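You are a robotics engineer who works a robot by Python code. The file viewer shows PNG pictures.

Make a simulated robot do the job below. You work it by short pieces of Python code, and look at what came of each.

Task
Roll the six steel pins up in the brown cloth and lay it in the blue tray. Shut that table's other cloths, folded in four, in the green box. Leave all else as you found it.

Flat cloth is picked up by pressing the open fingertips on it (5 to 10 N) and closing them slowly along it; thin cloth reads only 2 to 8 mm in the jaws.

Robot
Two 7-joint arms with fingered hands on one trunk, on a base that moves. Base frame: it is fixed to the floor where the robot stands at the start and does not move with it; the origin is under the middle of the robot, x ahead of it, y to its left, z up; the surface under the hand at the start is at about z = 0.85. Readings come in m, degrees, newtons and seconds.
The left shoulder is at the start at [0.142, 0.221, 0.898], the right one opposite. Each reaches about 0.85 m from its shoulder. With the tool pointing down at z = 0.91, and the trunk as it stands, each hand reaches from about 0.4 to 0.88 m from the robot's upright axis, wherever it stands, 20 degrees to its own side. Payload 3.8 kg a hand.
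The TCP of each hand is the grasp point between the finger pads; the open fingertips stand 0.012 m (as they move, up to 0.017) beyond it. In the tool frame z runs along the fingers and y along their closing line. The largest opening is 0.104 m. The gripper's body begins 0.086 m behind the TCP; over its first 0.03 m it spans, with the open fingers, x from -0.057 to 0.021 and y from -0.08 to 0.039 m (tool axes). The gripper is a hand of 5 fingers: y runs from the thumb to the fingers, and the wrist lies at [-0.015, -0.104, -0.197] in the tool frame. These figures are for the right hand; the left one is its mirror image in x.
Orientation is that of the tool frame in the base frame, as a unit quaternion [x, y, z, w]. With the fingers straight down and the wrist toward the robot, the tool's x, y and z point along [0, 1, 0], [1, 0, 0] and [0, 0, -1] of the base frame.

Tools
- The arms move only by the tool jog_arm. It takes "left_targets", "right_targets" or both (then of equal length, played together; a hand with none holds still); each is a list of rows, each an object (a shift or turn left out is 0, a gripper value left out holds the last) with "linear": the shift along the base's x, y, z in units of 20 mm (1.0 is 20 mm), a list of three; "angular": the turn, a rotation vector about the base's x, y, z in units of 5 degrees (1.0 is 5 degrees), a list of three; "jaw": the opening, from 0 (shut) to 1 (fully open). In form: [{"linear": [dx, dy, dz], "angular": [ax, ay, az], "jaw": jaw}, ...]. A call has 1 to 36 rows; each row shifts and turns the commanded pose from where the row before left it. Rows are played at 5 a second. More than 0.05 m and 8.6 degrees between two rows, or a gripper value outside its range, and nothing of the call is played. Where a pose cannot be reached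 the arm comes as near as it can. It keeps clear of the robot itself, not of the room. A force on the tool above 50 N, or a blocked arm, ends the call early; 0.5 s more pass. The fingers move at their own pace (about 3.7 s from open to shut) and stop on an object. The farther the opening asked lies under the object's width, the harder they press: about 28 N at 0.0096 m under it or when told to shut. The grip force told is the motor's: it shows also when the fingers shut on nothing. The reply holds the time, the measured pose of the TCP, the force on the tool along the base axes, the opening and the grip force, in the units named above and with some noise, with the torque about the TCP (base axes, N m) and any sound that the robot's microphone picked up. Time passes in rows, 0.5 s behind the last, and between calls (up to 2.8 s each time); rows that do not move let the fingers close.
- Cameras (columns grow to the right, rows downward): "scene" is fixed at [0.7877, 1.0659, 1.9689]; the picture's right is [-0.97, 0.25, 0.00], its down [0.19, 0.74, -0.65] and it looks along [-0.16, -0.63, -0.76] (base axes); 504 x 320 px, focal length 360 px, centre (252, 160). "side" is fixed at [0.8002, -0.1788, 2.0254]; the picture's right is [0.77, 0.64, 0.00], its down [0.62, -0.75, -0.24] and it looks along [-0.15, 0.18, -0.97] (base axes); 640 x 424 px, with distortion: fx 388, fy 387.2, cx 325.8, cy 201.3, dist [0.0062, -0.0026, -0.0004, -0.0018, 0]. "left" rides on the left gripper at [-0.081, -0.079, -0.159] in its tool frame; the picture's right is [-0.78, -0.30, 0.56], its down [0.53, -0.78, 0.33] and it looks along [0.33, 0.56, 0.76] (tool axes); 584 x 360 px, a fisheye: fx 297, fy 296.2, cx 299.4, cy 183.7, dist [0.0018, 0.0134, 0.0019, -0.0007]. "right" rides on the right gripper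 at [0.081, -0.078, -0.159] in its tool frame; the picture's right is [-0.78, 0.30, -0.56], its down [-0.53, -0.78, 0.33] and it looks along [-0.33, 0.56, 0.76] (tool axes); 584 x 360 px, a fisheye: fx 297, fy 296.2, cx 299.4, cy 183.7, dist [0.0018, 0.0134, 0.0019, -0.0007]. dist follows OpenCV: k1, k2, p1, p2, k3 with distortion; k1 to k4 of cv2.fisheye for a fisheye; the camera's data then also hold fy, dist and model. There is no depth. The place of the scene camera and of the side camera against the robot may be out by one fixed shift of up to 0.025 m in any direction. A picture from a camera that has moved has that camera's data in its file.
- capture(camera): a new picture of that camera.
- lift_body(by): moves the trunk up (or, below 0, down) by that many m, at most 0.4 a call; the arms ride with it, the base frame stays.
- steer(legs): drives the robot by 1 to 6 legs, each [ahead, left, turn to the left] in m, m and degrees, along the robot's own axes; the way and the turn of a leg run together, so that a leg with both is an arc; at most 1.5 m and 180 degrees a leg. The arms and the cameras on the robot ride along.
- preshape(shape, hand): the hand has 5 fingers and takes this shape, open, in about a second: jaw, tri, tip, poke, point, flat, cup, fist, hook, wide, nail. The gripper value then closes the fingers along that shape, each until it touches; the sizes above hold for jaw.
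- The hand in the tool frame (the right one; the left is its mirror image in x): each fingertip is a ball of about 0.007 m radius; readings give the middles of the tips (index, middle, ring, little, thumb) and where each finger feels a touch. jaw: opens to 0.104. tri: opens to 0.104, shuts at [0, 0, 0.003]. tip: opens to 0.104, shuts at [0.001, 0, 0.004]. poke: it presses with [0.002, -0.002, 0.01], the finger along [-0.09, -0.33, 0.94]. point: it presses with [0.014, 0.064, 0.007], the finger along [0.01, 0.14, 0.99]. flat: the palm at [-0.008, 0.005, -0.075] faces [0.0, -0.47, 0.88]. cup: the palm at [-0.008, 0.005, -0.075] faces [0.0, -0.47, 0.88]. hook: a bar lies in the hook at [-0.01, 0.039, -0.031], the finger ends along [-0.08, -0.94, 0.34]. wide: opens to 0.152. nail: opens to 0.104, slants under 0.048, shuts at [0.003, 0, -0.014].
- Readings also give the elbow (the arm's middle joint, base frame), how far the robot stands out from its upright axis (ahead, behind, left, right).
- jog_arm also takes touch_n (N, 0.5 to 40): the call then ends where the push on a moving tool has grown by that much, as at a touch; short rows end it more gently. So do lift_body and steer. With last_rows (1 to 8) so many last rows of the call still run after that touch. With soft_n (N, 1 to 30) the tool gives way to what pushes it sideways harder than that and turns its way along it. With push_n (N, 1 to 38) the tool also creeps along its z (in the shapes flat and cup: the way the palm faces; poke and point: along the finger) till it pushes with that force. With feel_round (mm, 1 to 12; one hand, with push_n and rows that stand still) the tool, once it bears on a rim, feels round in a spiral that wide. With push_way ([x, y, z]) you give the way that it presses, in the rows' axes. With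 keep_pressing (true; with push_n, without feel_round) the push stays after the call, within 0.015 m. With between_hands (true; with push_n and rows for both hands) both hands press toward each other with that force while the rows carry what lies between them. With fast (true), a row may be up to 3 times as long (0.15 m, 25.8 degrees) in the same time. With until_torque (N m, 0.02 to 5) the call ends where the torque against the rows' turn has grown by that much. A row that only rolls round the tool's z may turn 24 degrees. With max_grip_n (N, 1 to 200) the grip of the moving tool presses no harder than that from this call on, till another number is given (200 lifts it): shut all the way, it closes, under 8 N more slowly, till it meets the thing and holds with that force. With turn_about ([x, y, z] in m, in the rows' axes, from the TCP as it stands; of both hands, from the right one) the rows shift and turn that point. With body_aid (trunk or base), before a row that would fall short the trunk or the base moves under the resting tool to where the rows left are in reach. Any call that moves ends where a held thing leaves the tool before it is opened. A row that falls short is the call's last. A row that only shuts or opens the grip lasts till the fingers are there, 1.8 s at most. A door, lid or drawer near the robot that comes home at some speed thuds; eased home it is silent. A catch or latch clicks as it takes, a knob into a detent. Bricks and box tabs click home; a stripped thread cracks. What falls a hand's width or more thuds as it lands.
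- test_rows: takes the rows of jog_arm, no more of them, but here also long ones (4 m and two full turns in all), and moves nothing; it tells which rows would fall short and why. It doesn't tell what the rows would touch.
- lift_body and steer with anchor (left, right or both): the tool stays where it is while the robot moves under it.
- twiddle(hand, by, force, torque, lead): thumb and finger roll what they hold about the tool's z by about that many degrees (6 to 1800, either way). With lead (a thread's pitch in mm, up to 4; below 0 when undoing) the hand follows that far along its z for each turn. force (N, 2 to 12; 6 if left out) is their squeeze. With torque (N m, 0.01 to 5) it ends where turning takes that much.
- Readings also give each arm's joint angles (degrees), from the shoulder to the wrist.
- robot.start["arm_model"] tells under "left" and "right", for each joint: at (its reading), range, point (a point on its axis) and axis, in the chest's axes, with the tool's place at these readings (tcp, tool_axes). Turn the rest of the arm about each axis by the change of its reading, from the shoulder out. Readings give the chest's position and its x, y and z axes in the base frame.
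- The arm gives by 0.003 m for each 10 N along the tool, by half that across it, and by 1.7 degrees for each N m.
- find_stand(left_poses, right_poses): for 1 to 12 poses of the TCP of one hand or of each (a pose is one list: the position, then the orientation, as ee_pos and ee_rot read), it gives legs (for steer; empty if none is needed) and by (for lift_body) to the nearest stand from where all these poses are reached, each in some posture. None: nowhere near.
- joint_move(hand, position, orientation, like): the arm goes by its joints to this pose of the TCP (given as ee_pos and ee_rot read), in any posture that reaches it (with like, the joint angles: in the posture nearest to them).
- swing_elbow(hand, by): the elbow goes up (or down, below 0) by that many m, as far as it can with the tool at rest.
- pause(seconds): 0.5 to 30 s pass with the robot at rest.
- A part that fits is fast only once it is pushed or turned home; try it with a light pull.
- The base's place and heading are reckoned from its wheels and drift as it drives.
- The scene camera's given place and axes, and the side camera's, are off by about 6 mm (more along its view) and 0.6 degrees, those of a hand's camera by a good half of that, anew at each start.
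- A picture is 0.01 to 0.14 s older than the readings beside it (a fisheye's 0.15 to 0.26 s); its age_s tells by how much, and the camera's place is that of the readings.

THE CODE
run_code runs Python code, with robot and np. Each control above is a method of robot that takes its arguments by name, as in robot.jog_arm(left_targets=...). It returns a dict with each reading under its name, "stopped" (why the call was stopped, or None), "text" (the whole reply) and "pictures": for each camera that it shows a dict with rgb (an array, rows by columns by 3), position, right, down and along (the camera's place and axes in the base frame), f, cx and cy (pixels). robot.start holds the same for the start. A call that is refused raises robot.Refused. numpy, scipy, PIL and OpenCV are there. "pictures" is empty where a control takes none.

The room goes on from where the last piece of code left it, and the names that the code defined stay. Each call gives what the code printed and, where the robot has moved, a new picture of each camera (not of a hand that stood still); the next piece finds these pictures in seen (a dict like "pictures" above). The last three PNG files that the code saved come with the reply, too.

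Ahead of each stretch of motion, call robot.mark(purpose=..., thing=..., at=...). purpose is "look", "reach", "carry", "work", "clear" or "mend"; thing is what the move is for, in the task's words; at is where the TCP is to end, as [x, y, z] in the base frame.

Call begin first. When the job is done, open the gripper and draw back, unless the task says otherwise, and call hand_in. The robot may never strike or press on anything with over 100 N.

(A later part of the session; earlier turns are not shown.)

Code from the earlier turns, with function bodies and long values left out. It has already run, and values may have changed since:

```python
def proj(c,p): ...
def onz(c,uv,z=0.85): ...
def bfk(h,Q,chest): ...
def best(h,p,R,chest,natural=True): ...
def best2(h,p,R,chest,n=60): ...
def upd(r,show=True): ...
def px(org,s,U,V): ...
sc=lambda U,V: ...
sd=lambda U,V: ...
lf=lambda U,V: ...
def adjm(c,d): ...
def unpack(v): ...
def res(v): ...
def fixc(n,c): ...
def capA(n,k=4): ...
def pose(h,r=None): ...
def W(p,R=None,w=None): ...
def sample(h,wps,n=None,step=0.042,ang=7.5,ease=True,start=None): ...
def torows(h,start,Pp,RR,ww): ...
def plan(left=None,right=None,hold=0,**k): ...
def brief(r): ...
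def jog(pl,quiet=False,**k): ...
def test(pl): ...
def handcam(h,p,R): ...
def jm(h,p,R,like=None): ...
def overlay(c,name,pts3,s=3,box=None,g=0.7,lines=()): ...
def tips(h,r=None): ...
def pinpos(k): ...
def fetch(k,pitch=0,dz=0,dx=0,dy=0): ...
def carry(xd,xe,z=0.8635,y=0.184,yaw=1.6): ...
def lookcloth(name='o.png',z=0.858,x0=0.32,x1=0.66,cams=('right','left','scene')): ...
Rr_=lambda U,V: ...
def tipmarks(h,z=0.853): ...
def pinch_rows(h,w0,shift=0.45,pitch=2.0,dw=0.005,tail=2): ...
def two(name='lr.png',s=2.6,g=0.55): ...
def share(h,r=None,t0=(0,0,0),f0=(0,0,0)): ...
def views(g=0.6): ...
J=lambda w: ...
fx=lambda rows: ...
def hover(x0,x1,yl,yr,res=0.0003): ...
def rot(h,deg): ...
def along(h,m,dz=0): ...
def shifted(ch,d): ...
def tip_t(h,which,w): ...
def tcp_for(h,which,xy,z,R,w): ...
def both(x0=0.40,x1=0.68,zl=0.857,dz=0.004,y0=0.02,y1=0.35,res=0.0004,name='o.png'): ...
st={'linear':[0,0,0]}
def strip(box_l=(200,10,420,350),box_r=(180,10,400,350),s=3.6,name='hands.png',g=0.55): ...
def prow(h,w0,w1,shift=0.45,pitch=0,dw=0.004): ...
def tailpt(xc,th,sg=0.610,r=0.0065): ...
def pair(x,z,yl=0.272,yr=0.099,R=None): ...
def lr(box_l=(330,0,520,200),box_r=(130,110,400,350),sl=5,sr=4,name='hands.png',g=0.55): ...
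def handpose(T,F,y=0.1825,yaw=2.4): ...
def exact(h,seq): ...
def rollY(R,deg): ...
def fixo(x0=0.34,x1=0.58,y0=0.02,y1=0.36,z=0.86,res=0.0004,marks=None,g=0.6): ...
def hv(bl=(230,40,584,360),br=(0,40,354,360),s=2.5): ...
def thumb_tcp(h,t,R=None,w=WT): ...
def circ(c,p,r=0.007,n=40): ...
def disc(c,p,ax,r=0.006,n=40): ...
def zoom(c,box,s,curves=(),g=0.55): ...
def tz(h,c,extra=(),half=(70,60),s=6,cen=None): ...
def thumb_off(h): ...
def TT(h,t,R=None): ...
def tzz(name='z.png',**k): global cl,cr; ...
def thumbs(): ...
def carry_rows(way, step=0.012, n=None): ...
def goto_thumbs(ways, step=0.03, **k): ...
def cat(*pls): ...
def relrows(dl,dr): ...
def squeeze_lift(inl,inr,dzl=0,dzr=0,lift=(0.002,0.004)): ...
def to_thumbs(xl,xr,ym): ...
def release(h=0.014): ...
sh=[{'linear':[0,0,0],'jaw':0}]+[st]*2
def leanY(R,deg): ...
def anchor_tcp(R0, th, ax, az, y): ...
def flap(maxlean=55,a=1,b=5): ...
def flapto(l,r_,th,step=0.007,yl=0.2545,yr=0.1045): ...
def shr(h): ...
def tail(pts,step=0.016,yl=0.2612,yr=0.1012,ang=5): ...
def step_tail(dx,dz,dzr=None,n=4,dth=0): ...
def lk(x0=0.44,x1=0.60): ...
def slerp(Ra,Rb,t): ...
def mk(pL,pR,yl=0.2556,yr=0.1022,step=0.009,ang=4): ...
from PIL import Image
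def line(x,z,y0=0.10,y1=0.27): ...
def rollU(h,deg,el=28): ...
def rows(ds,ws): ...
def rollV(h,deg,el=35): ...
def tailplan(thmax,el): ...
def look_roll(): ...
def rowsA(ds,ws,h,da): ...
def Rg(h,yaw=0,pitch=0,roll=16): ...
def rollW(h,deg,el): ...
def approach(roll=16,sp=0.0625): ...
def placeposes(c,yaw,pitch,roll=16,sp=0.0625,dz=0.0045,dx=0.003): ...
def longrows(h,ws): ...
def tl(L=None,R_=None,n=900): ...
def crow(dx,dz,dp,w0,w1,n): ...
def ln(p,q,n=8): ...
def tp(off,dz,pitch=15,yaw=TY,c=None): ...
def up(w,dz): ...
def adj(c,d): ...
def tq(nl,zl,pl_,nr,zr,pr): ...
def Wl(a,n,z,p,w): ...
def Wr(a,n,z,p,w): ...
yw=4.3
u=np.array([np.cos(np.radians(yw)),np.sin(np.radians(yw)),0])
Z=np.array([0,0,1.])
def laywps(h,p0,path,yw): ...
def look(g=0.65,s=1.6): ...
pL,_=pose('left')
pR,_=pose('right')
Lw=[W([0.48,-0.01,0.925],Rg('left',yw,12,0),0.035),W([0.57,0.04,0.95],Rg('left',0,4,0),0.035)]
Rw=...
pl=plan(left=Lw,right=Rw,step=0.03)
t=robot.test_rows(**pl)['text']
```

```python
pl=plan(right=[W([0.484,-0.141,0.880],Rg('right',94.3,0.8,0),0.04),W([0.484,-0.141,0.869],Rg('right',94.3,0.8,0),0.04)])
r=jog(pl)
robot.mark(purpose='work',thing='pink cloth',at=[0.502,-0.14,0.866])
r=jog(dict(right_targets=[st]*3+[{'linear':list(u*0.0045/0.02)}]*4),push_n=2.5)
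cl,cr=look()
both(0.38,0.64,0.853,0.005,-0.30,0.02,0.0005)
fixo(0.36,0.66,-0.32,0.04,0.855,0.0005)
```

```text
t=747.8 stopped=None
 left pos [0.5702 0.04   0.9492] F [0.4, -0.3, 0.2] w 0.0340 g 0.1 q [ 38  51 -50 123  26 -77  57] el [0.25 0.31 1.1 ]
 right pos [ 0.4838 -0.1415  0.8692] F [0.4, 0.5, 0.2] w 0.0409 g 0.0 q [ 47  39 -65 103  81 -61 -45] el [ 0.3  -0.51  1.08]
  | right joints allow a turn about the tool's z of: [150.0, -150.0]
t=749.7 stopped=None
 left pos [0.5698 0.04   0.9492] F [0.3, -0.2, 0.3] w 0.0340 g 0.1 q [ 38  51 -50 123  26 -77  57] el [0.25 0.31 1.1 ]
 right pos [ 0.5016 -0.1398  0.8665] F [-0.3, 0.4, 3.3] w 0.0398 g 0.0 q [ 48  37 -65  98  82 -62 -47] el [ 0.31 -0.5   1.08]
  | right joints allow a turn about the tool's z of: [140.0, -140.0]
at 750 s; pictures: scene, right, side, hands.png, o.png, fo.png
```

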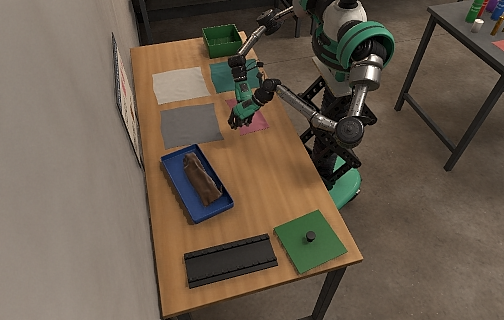

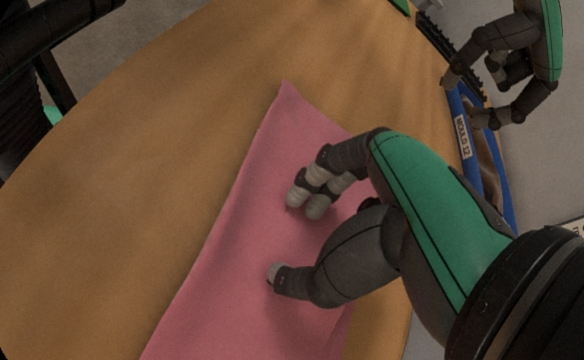

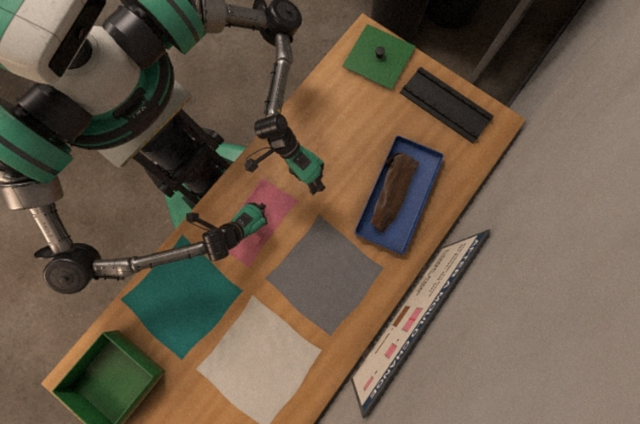

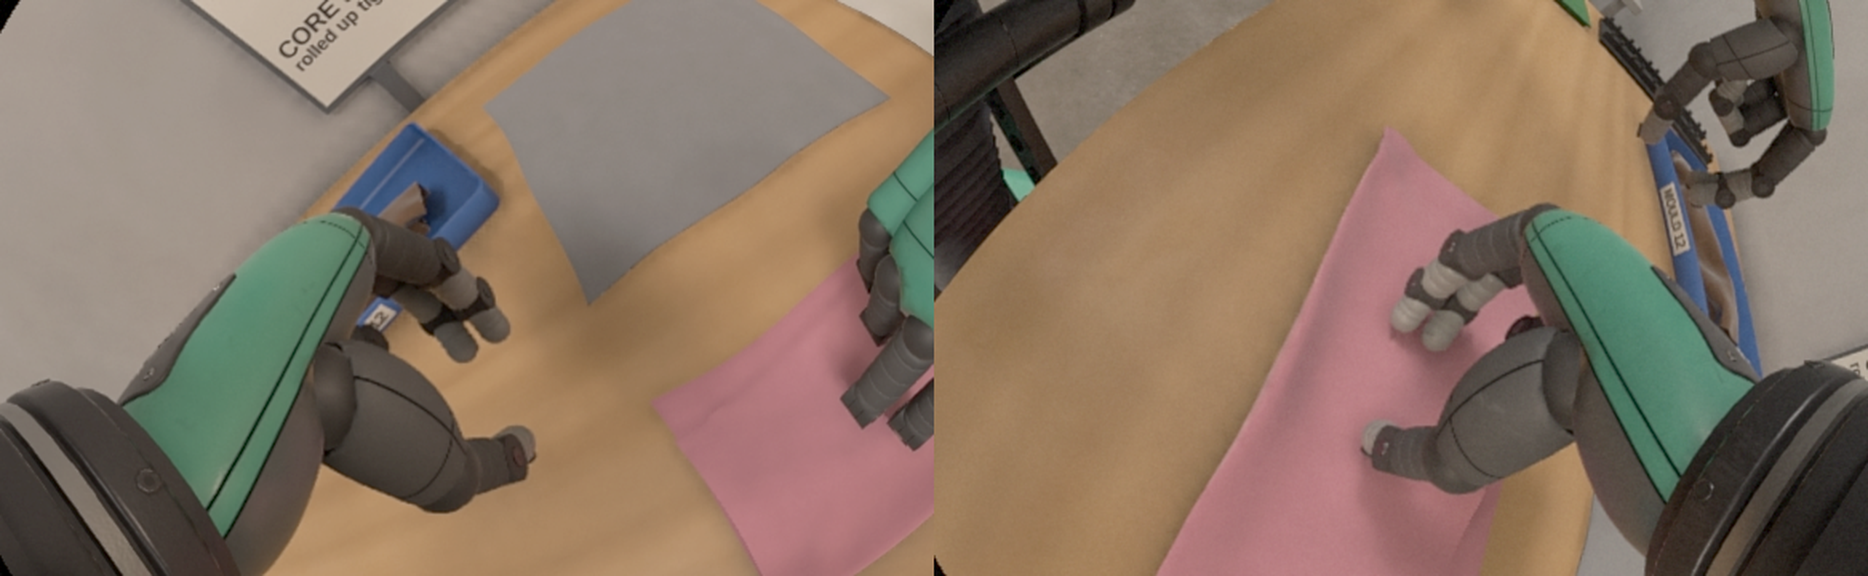

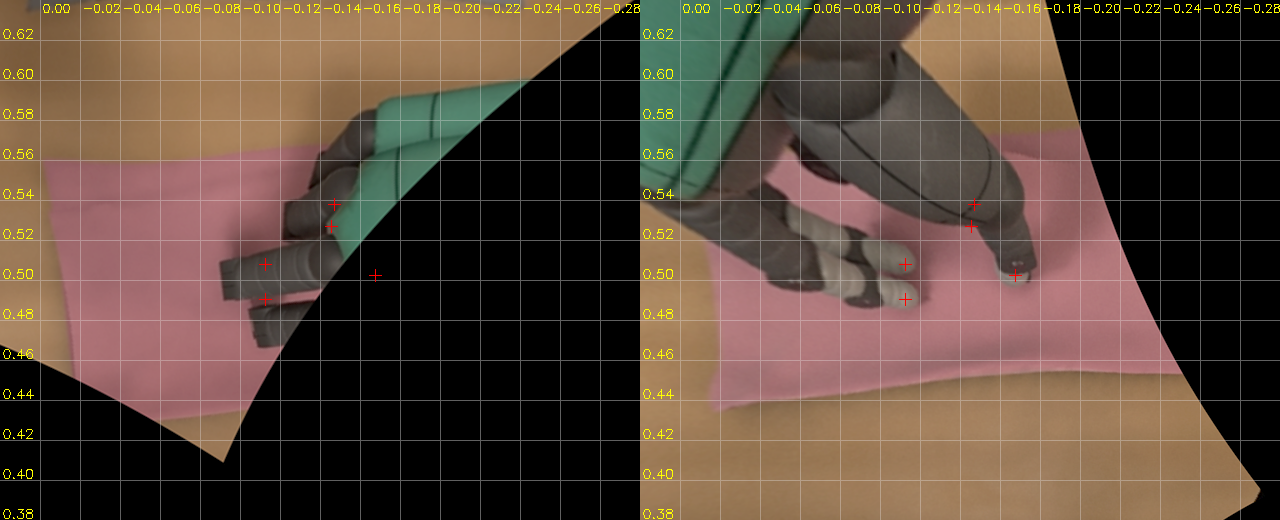

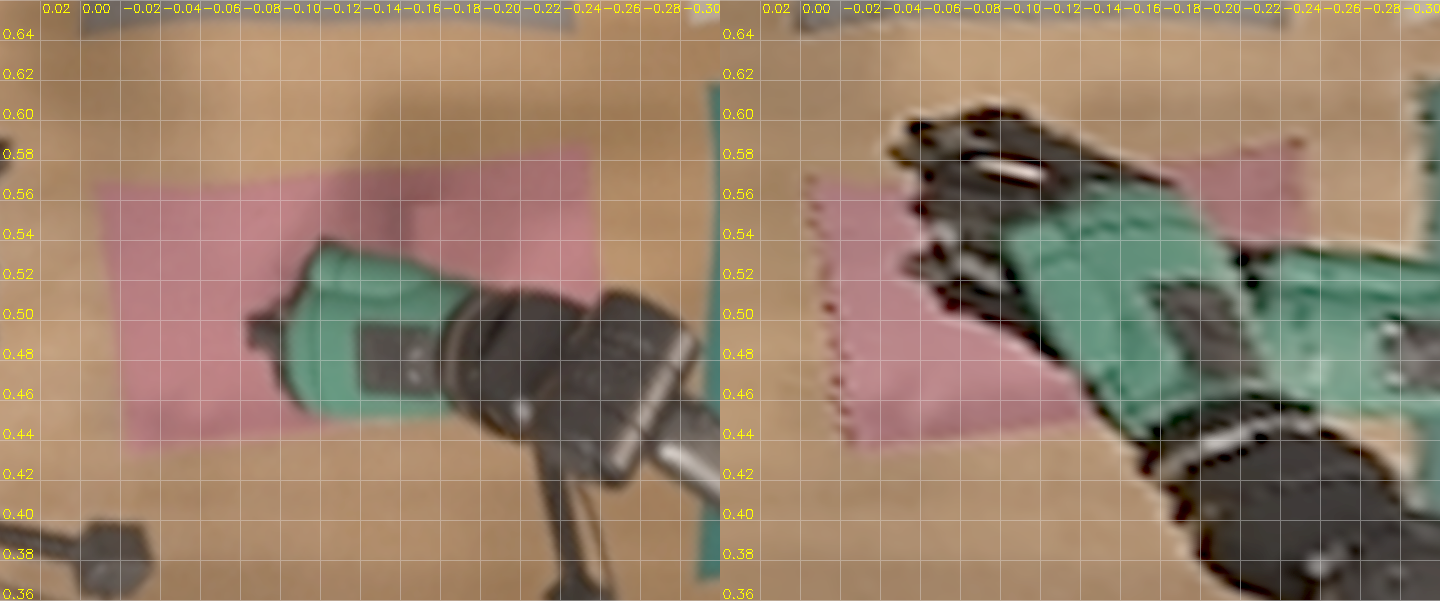

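```python
r=jog(dict(right_targets=[st]*2),push_n=9,quiet=True)
r=jog(dict(right_targets=prow('right',0.04,0.018,shift=0,pitch=-0.7)),push_n=9)
r=jog(dict(right_targets=sh),push_n=5,max_grip_n=15)
cl,cr=look()
```

```text
t=753.2 stopped=None
 left pos [0.5696 0.0401 0.9497] F [0.3, -0.2, 0.3] w 0.0340 g 0.0 q [ 38  51 -50 123  26 -77  57] el [0.25 0.31 1.1 ]
 right pos [ 0.5022 -0.1388  0.8642] F [0.1, 1.8, 6.3] w 0.0166 g 5.2 q [ 48  36 -65  98  81 -62 -47] el [ 0.31 -0.49  1.08]
  | left_mean force: [0.38, -0.24, 0.19]
  | right_mean force: [0.42, 1.02, 8.03]
  | right joints allow a turn about the tool's z of: [140.0, -140.0]
t=754.3 stopped=None
 left pos [0.5699 0.0401 0.9495] F [0.4, -0.2, 0.0] w 0.0340 g 0.1 q [ 38  51 -50 123  26 -77  57] el [0.25 0.31 1.1 ]
 right pos [ 0.5024 -0.1392  0.865 ] F [1.0, 1.7, 5.1] w 0.0089 g 14.7 q [ 48  36 -65  98  81 -62 -47] el [ 0.31 -0.49  1.08]
  | left_mean force: [0.37, -0.24, 0.17]
  | right_mean force: [0.66, 1.65, 5.73]
  | right joints allow a turn about the tool's z of: [140.0, -140.0]
at 754 s; pictures: scene, right, side, hands.png
```

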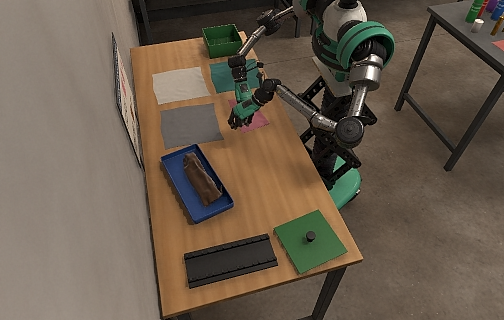

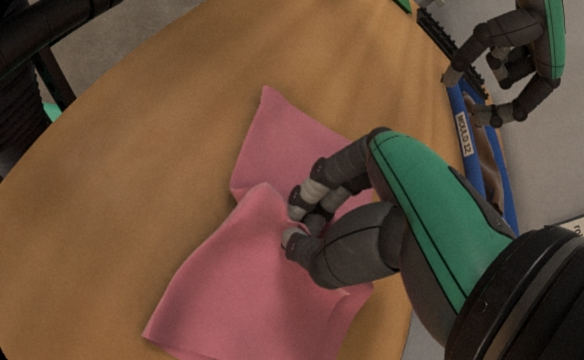

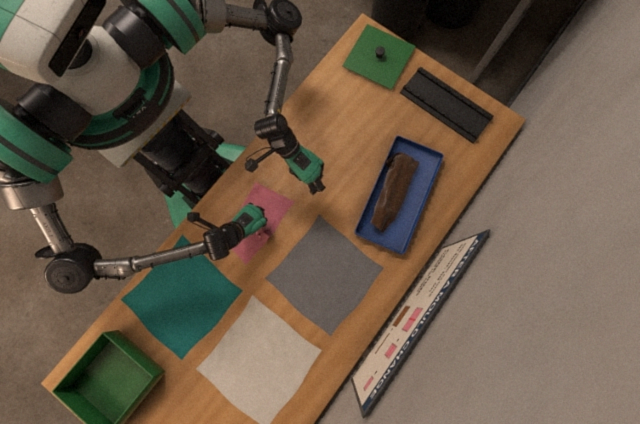

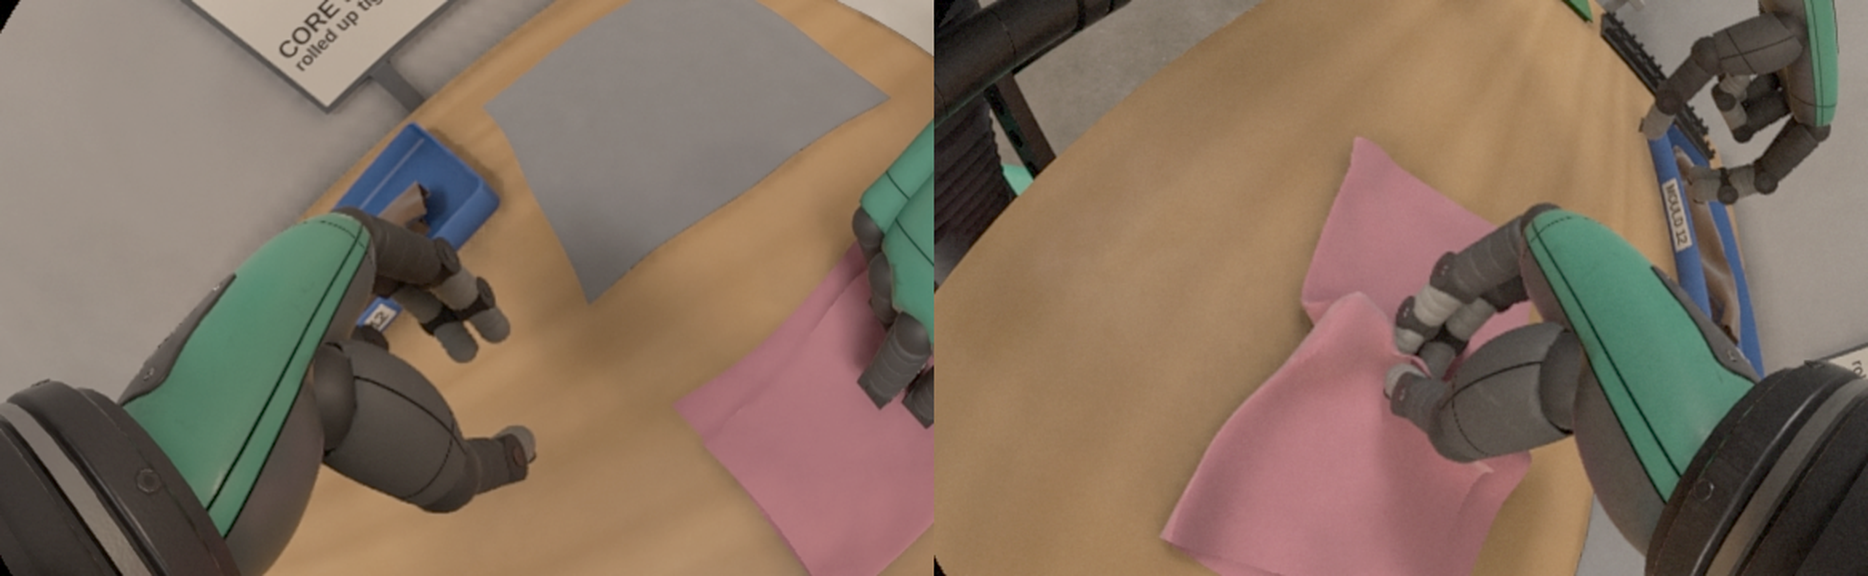

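```python
fixo(0.36,0.66,-0.32,0.04,0.855,0.0005)
import shutil; shutil.copy('fo.png','fo0.png')
pR,RRr=pose('right')
pl=plan(right=[W(pR+Z*0.012,Rg('right',94.3,0.5,0)),W(pR+Z*0.135,Rg('right',94.3,0.5,0))],step=0.02)
robot.mark(purpose='work',thing='pink cloth',at=list(pR+Z*0.135))
r=jog(pl)
cl,cr=look()
def fz(p,half=0.16,H=620):
    out=[]
    for n in ['side','scene']:
        c=capA(n,4); uv=np.array(proj(c,np.array(p,float))).ravel()
        d=np.linalg.norm(np.array(c['position'])-p); hp=int(half/d*c['f'])
        box=(max(0,int(uv[0]-hp)),max(0,int(uv[1]-hp)),int(uv[0]+hp),int(uv[1]+hp))
        im=Image.fromarray((255*(np.clip(c['rgb'],0,255)/255.)**0.65).astype(np.uint8)).crop(box)
        out.append(np.asarray(im.resize((int(H*im.width/im.height),H),Image.BICUBIC)))
    Image.fromarray(np.hstack(out)).save('fz.png')
fz([0.5,-0.14,0.94])
```

```text
t=756.7 stopped=None
 left pos [0.57   0.0398 0.9492] F [0.4, -0.4, 0.1] w 0.0340 g 0.0 q [ 38  51 -50 123  26 -77  57] el [0.25 0.31 1.1 ]
 right pos [ 0.5021 -0.1403  0.9976] F [0.6, 0.5, 0.1] w 0.0070 g 14.8 q [ 58  38 -58 107  88 -75 -36] el [ 0.34 -0.5   1.12]
  | right joints allow a turn about the tool's z of: [180.0, -150.0]
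at 757 s; pictures: scene, right, side, fo0.png, hands.png, fz.png
```

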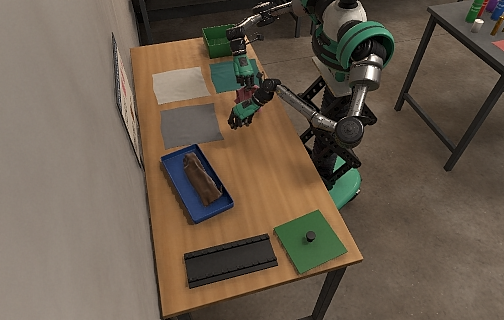

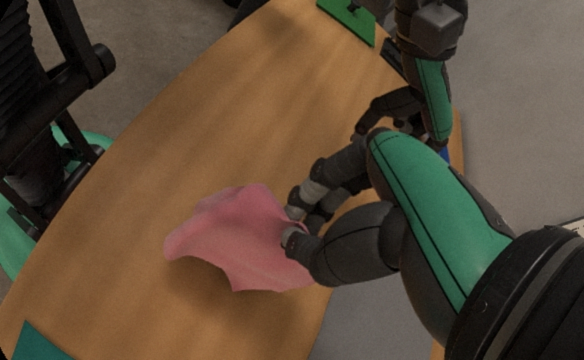

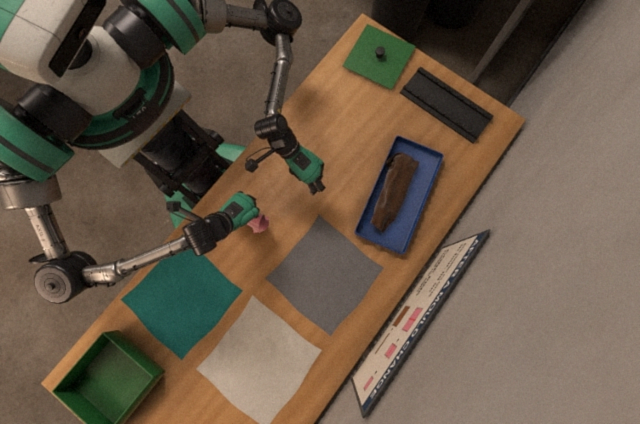

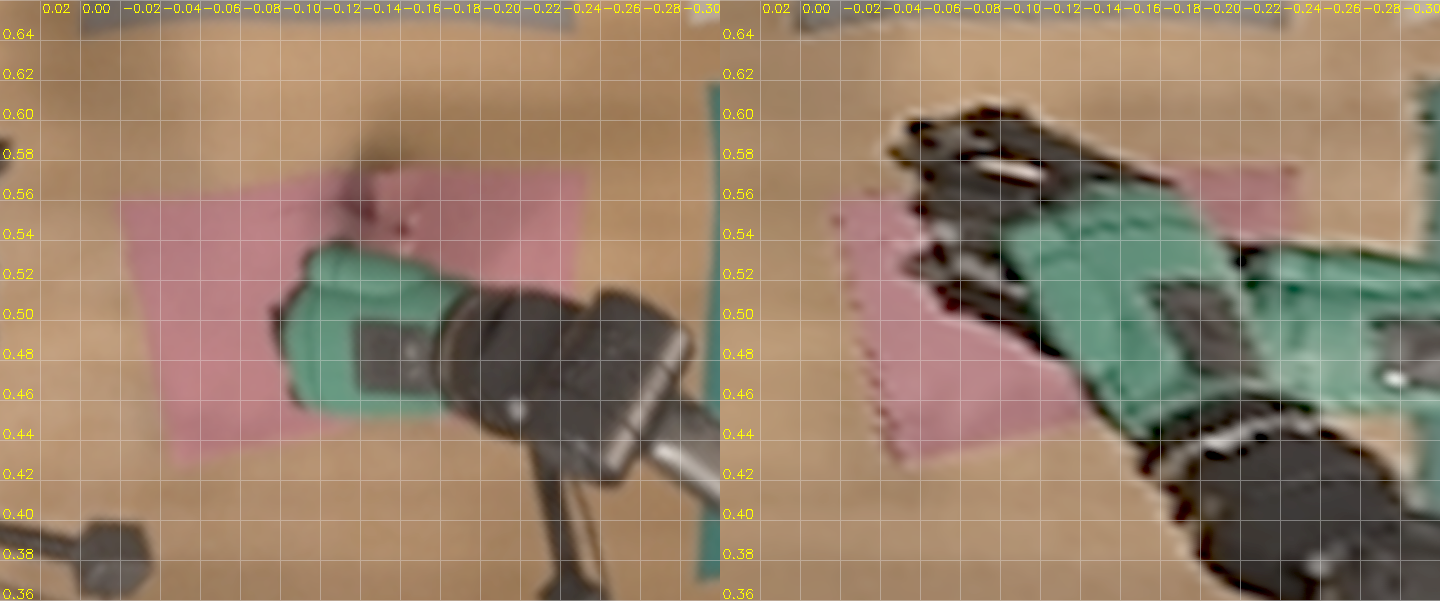

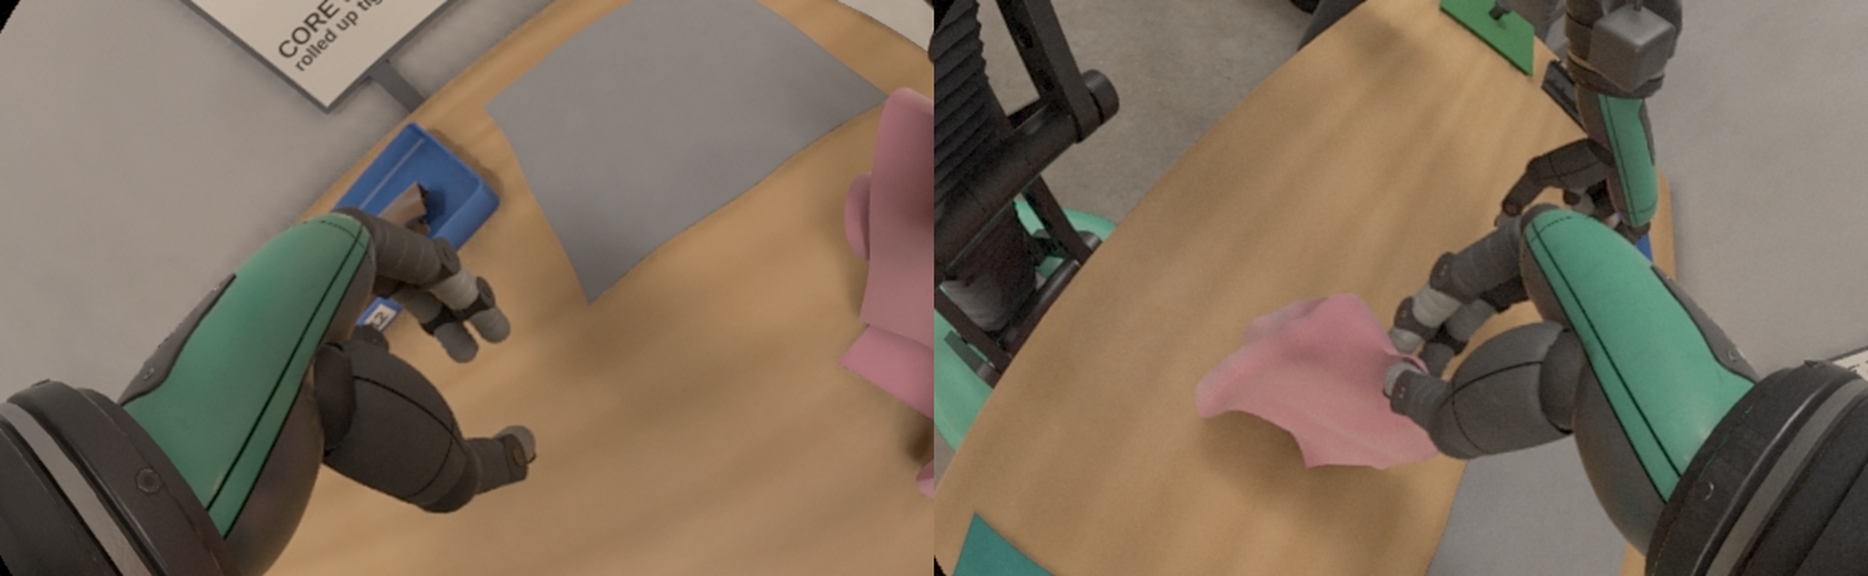

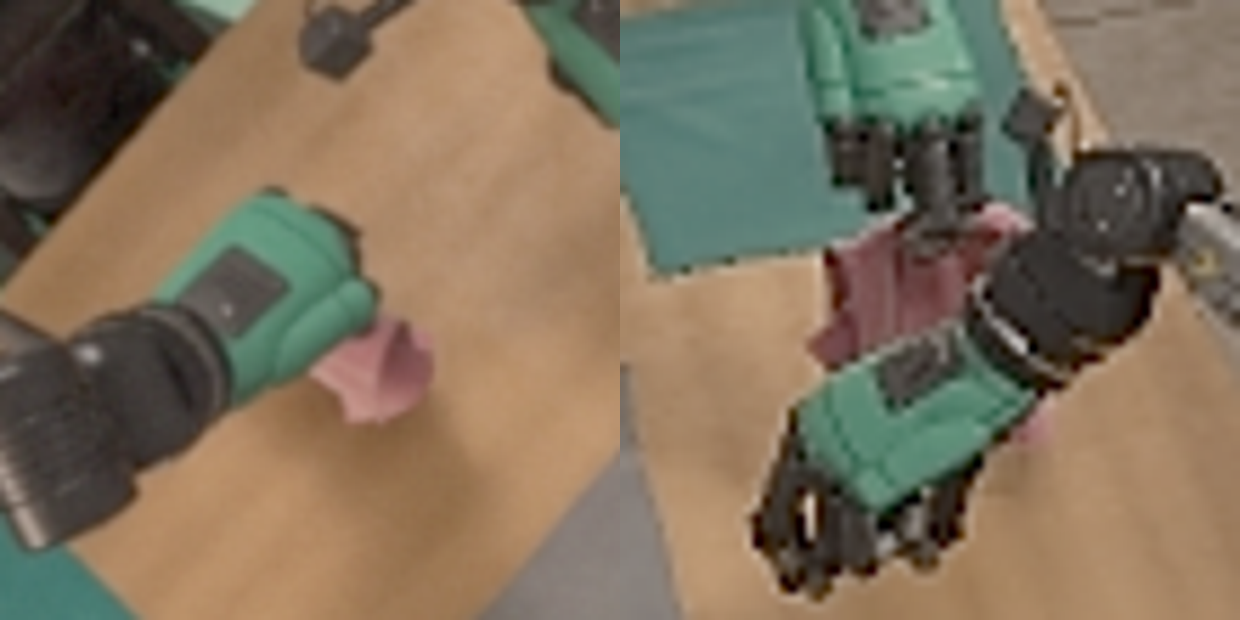

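```python
cl=capA('left',4); cr=capA('right',4); cs=capA('side',6); cc=capA('scene',6)
a=zoom(cl,(464,30,584,340),2.6); b=zoom(cr,(140,150,340,320),806/170)
Image.fromarray(np.hstack([a[:800],b[:800]])).save('a.png')
for nm,uv in [('top fold end',(563,55)),('top corner',(538,202)),('lower corner',(525,226)),('bulge',(528,135))]:
    print(nm,[np.round(onz(cl,uv,z),3) for z in (0.86,0.9,0.95,0.99)])
```

```text
top fold end [array([ 0.633, -0.248,  0.86 ]), array([ 0.608, -0.214,  0.9  ]), array([ 0.577, -0.171,  0.95 ]), array([ 0.552, -0.137,  0.99 ])]
top corner [array([ 0.534, -0.118,  0.86 ]), array([ 0.525, -0.105,  0.9  ]), array([ 0.514, -0.089,  0.95 ]), array([ 0.506, -0.076,  0.99 ])]
lower corner [array([ 0.524, -0.098,  0.86 ]), array([ 0.517, -0.088,  0.9  ]), array([ 0.508, -0.077,  0.95 ]), array([ 0.501, -0.067,  0.99 ])]
bulge [array([ 0.587, -0.15 ,  0.86 ]), array([ 0.57 , -0.132,  0.9  ]), array([ 0.548, -0.109,  0.95 ]), array([ 0.531, -0.091,  0.99 ])]
at 757 s; pictures: a.png
```

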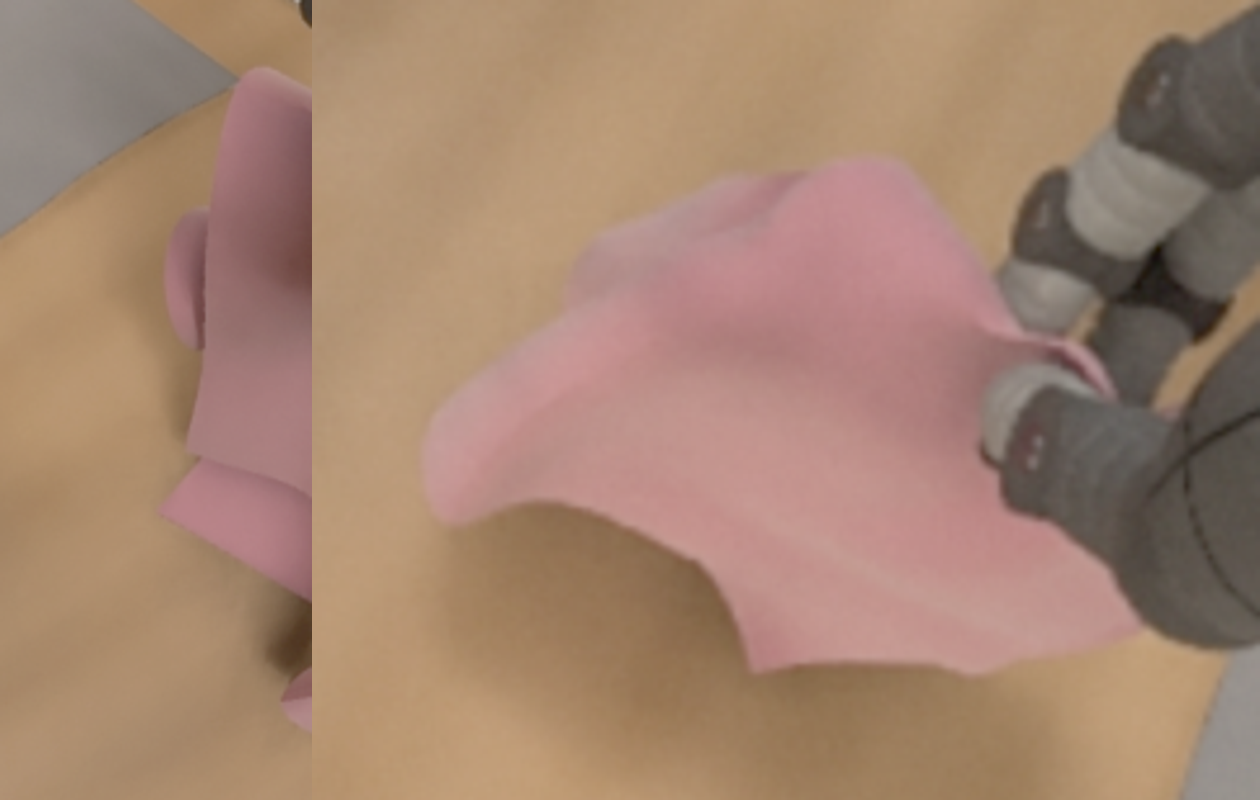

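```python
robot.mark(purpose='mend',thing='pink cloth',at=[0.502,-0.14,0.875])
pl=plan(right=[W([0.502,-0.14,0.945],Rg('right',94.3,0.5,0))],step=0.01)
r=jog(pl)
cl,cr=look()
fz([0.5,-0.14,0.90])
```

```text
t=758.9 stopped=None
 left pos [0.5701 0.0398 0.9492] F [0.5, -0.1, 0.0] w 0.0340 g 0.1 q [ 38  51 -50 123  26 -78  57] el [0.25 0.31 1.1 ]
 right pos [ 0.5022 -0.14    0.9442] F [0.5, 0.7, 0.4] w 0.0070 g 14.9 q [ 54  38 -62 105  85 -69 -40] el [ 0.33 -0.5   1.1 ]
  | right joints allow a turn about the tool's z of: [120.0, -150.0]
at 759 s; pictures: scene, right, side, hands.png, fz.png
```

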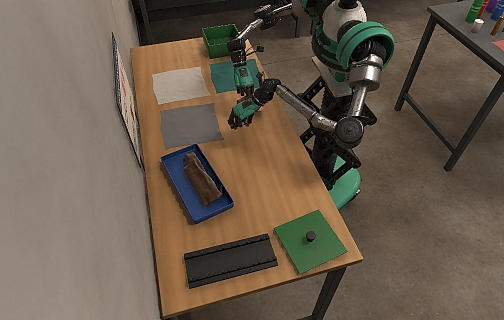

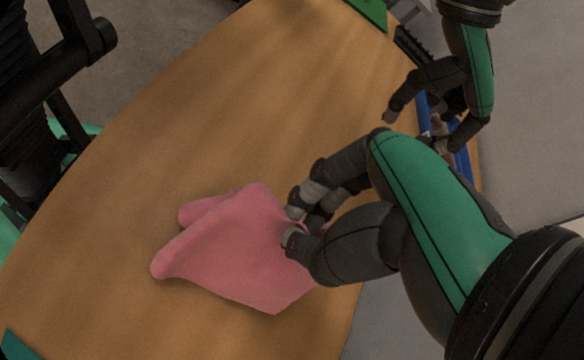

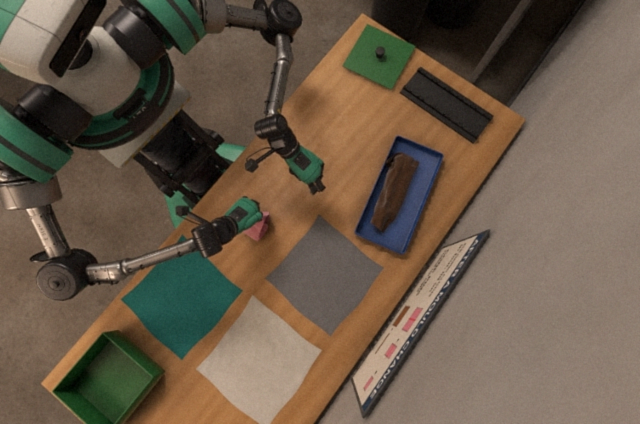

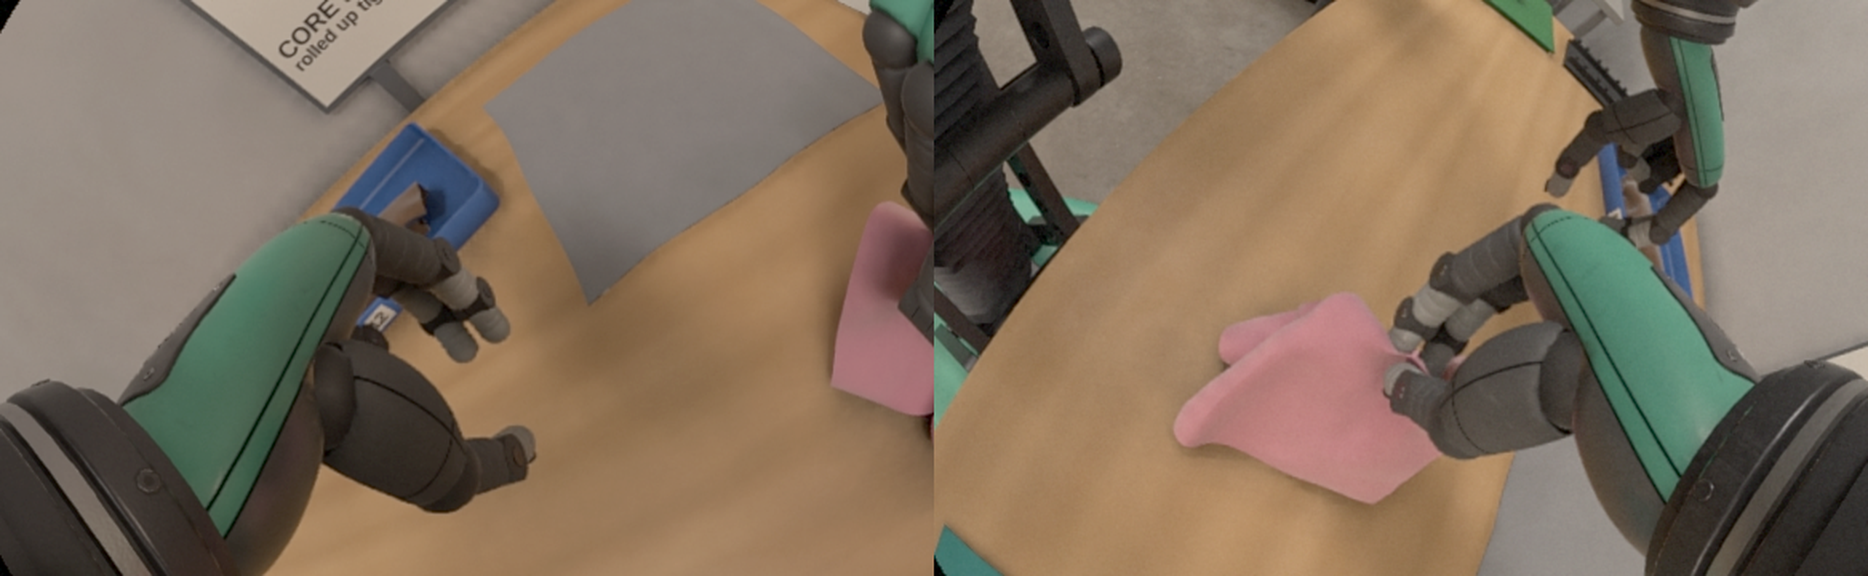

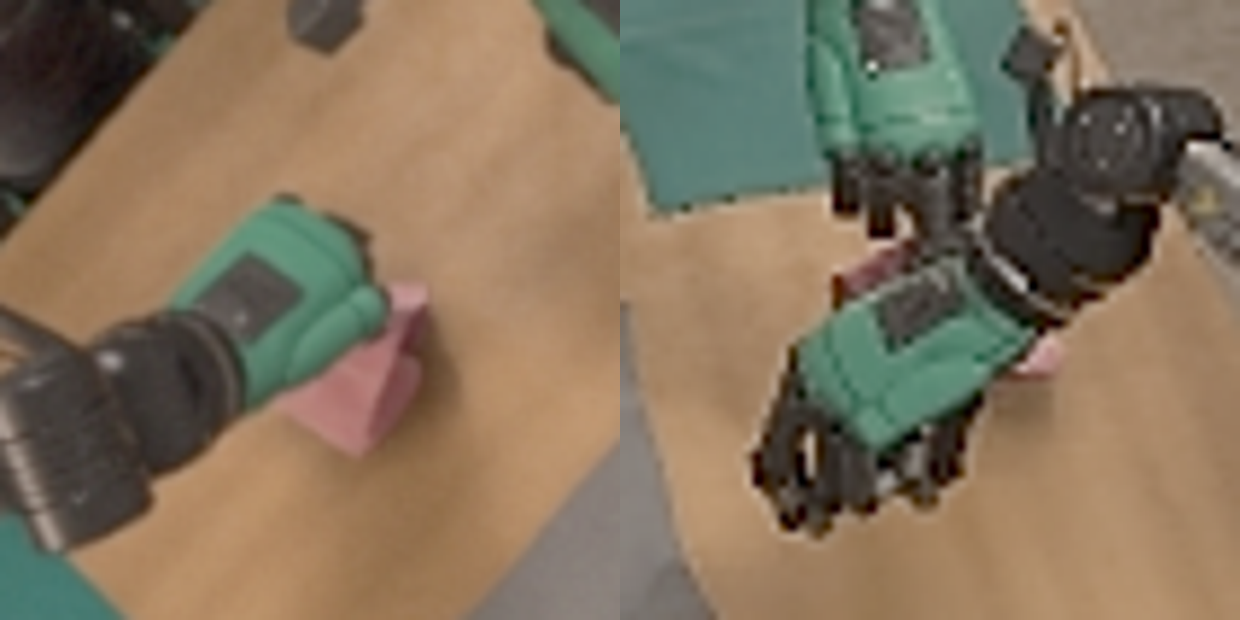

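```python
pl=plan(right=[W([0.502,-0.14,0.876],Rg('right',94.3,0.5,0))],step=0.01)
r=jog(pl)
cl,cr=look()
fixo(0.36,0.66,-0.32,0.04,0.855,0.0005)
```

```text
t=761.4 stopped=None
 left pos [0.5699 0.0398 0.9492] F [0.3, -0.2, 0.3] w 0.0340 g 0.0 q [ 38  51 -50 123  26 -77  57] el [0.25 0.31 1.1 ]
 right pos [ 0.5021 -0.1401  0.8764] F [0.4, 0.2, 2.1] w 0.0070 g 15.4 q [ 48  37 -64  99  81 -64 -46] el [ 0.31 -0.5   1.08]
  | right joints allow a turn about the tool's z of: [150.0, -150.0]
at 762 s; pictures: scene, right, side, hands.png, fo.png
```

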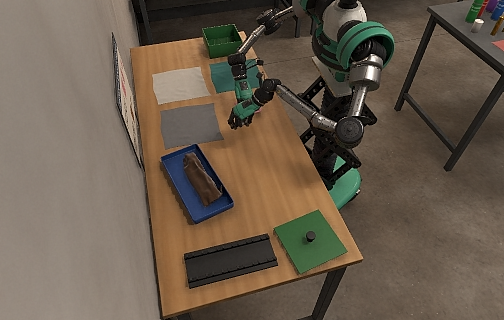

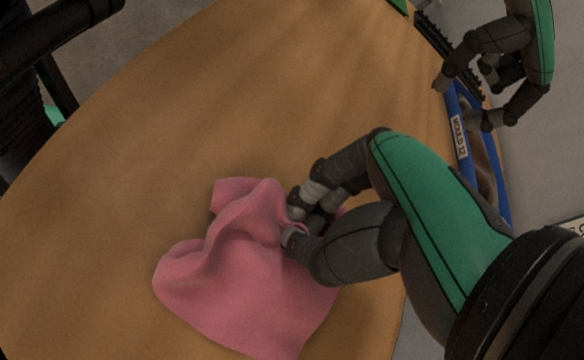

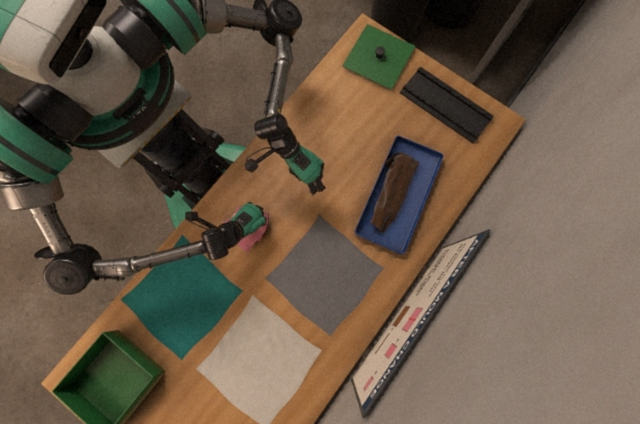

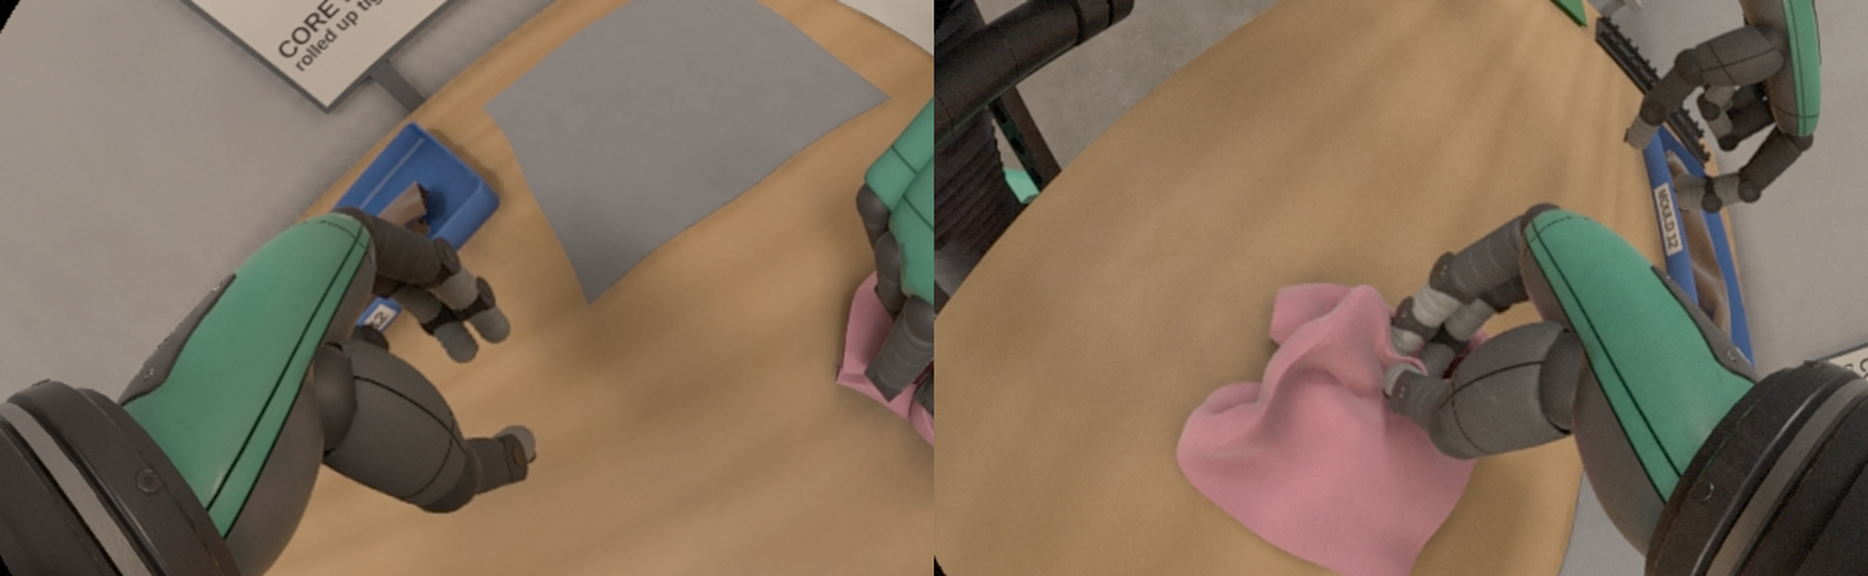

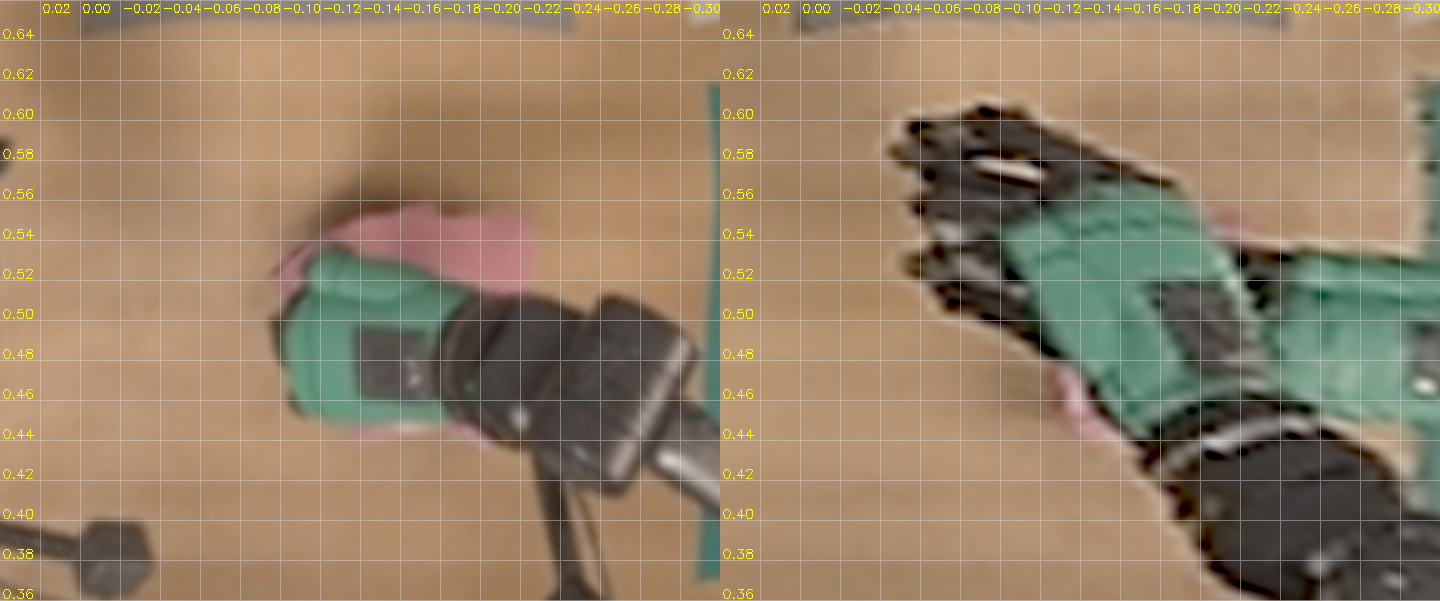

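```python
Rw=[W([0.502,-0.14,0.895],Rg('right',94.3,0.5,0),0.035),W([0.51,-0.165,0.935],Rg('right',70,0.5,0),0.035),W([0.54,-0.26,0.95],Rg('right',4,0.8,0),0.035)]
pl=plan(right=Rw,step=0.03)
t=robot.test_rows(**pl)['text']; print(t)
if 'fall short' not in t:
    r=jog(dict(right_targets=[{'jaw':0.03/0.104,'linear':[0,0,0.15]},st]),quiet=True)
    pl=plan(right=Rw,step=0.03)
    r=jog(pl)
    cl,cr=look()
    fixo(0.40,0.62,-0.28,-0.04,0.865,0.0004)
    both(0.40,0.62,0.862,0.005,-0.28,-0.04,0.0004)
```

```text
every row is in reach
right fingertips at the last pose, as now bent (base frame): [[0.549, -0.251, 0.947], [0.55, -0.268, 0.947], [0.536, -0.285, 1.015], [0.535, -0.297, 1.02], [0.537, -0.258, 0.949]]
t=766.1 stopped=None
 left pos [0.5699 0.0397 0.9492] F [0.5, -0.1, 0.3] w 0.0340 g 0.0 q [ 38  51 -50 123  26 -77  57] el [0.25 0.31 1.1 ]
 right pos [ 0.5391 -0.2602  0.9502] F [0.7, 0.5, 0.2] w 0.0339 g 0.0 q [ 39  52 -52 127  29 -80  58] el [ 0.26 -0.56  1.1 ]
  | right joints allow a turn about the tool's z of: [110.0, -230.0]
at 766 s; pictures: scene, right, side, hands.png, fo.png, o.png
```

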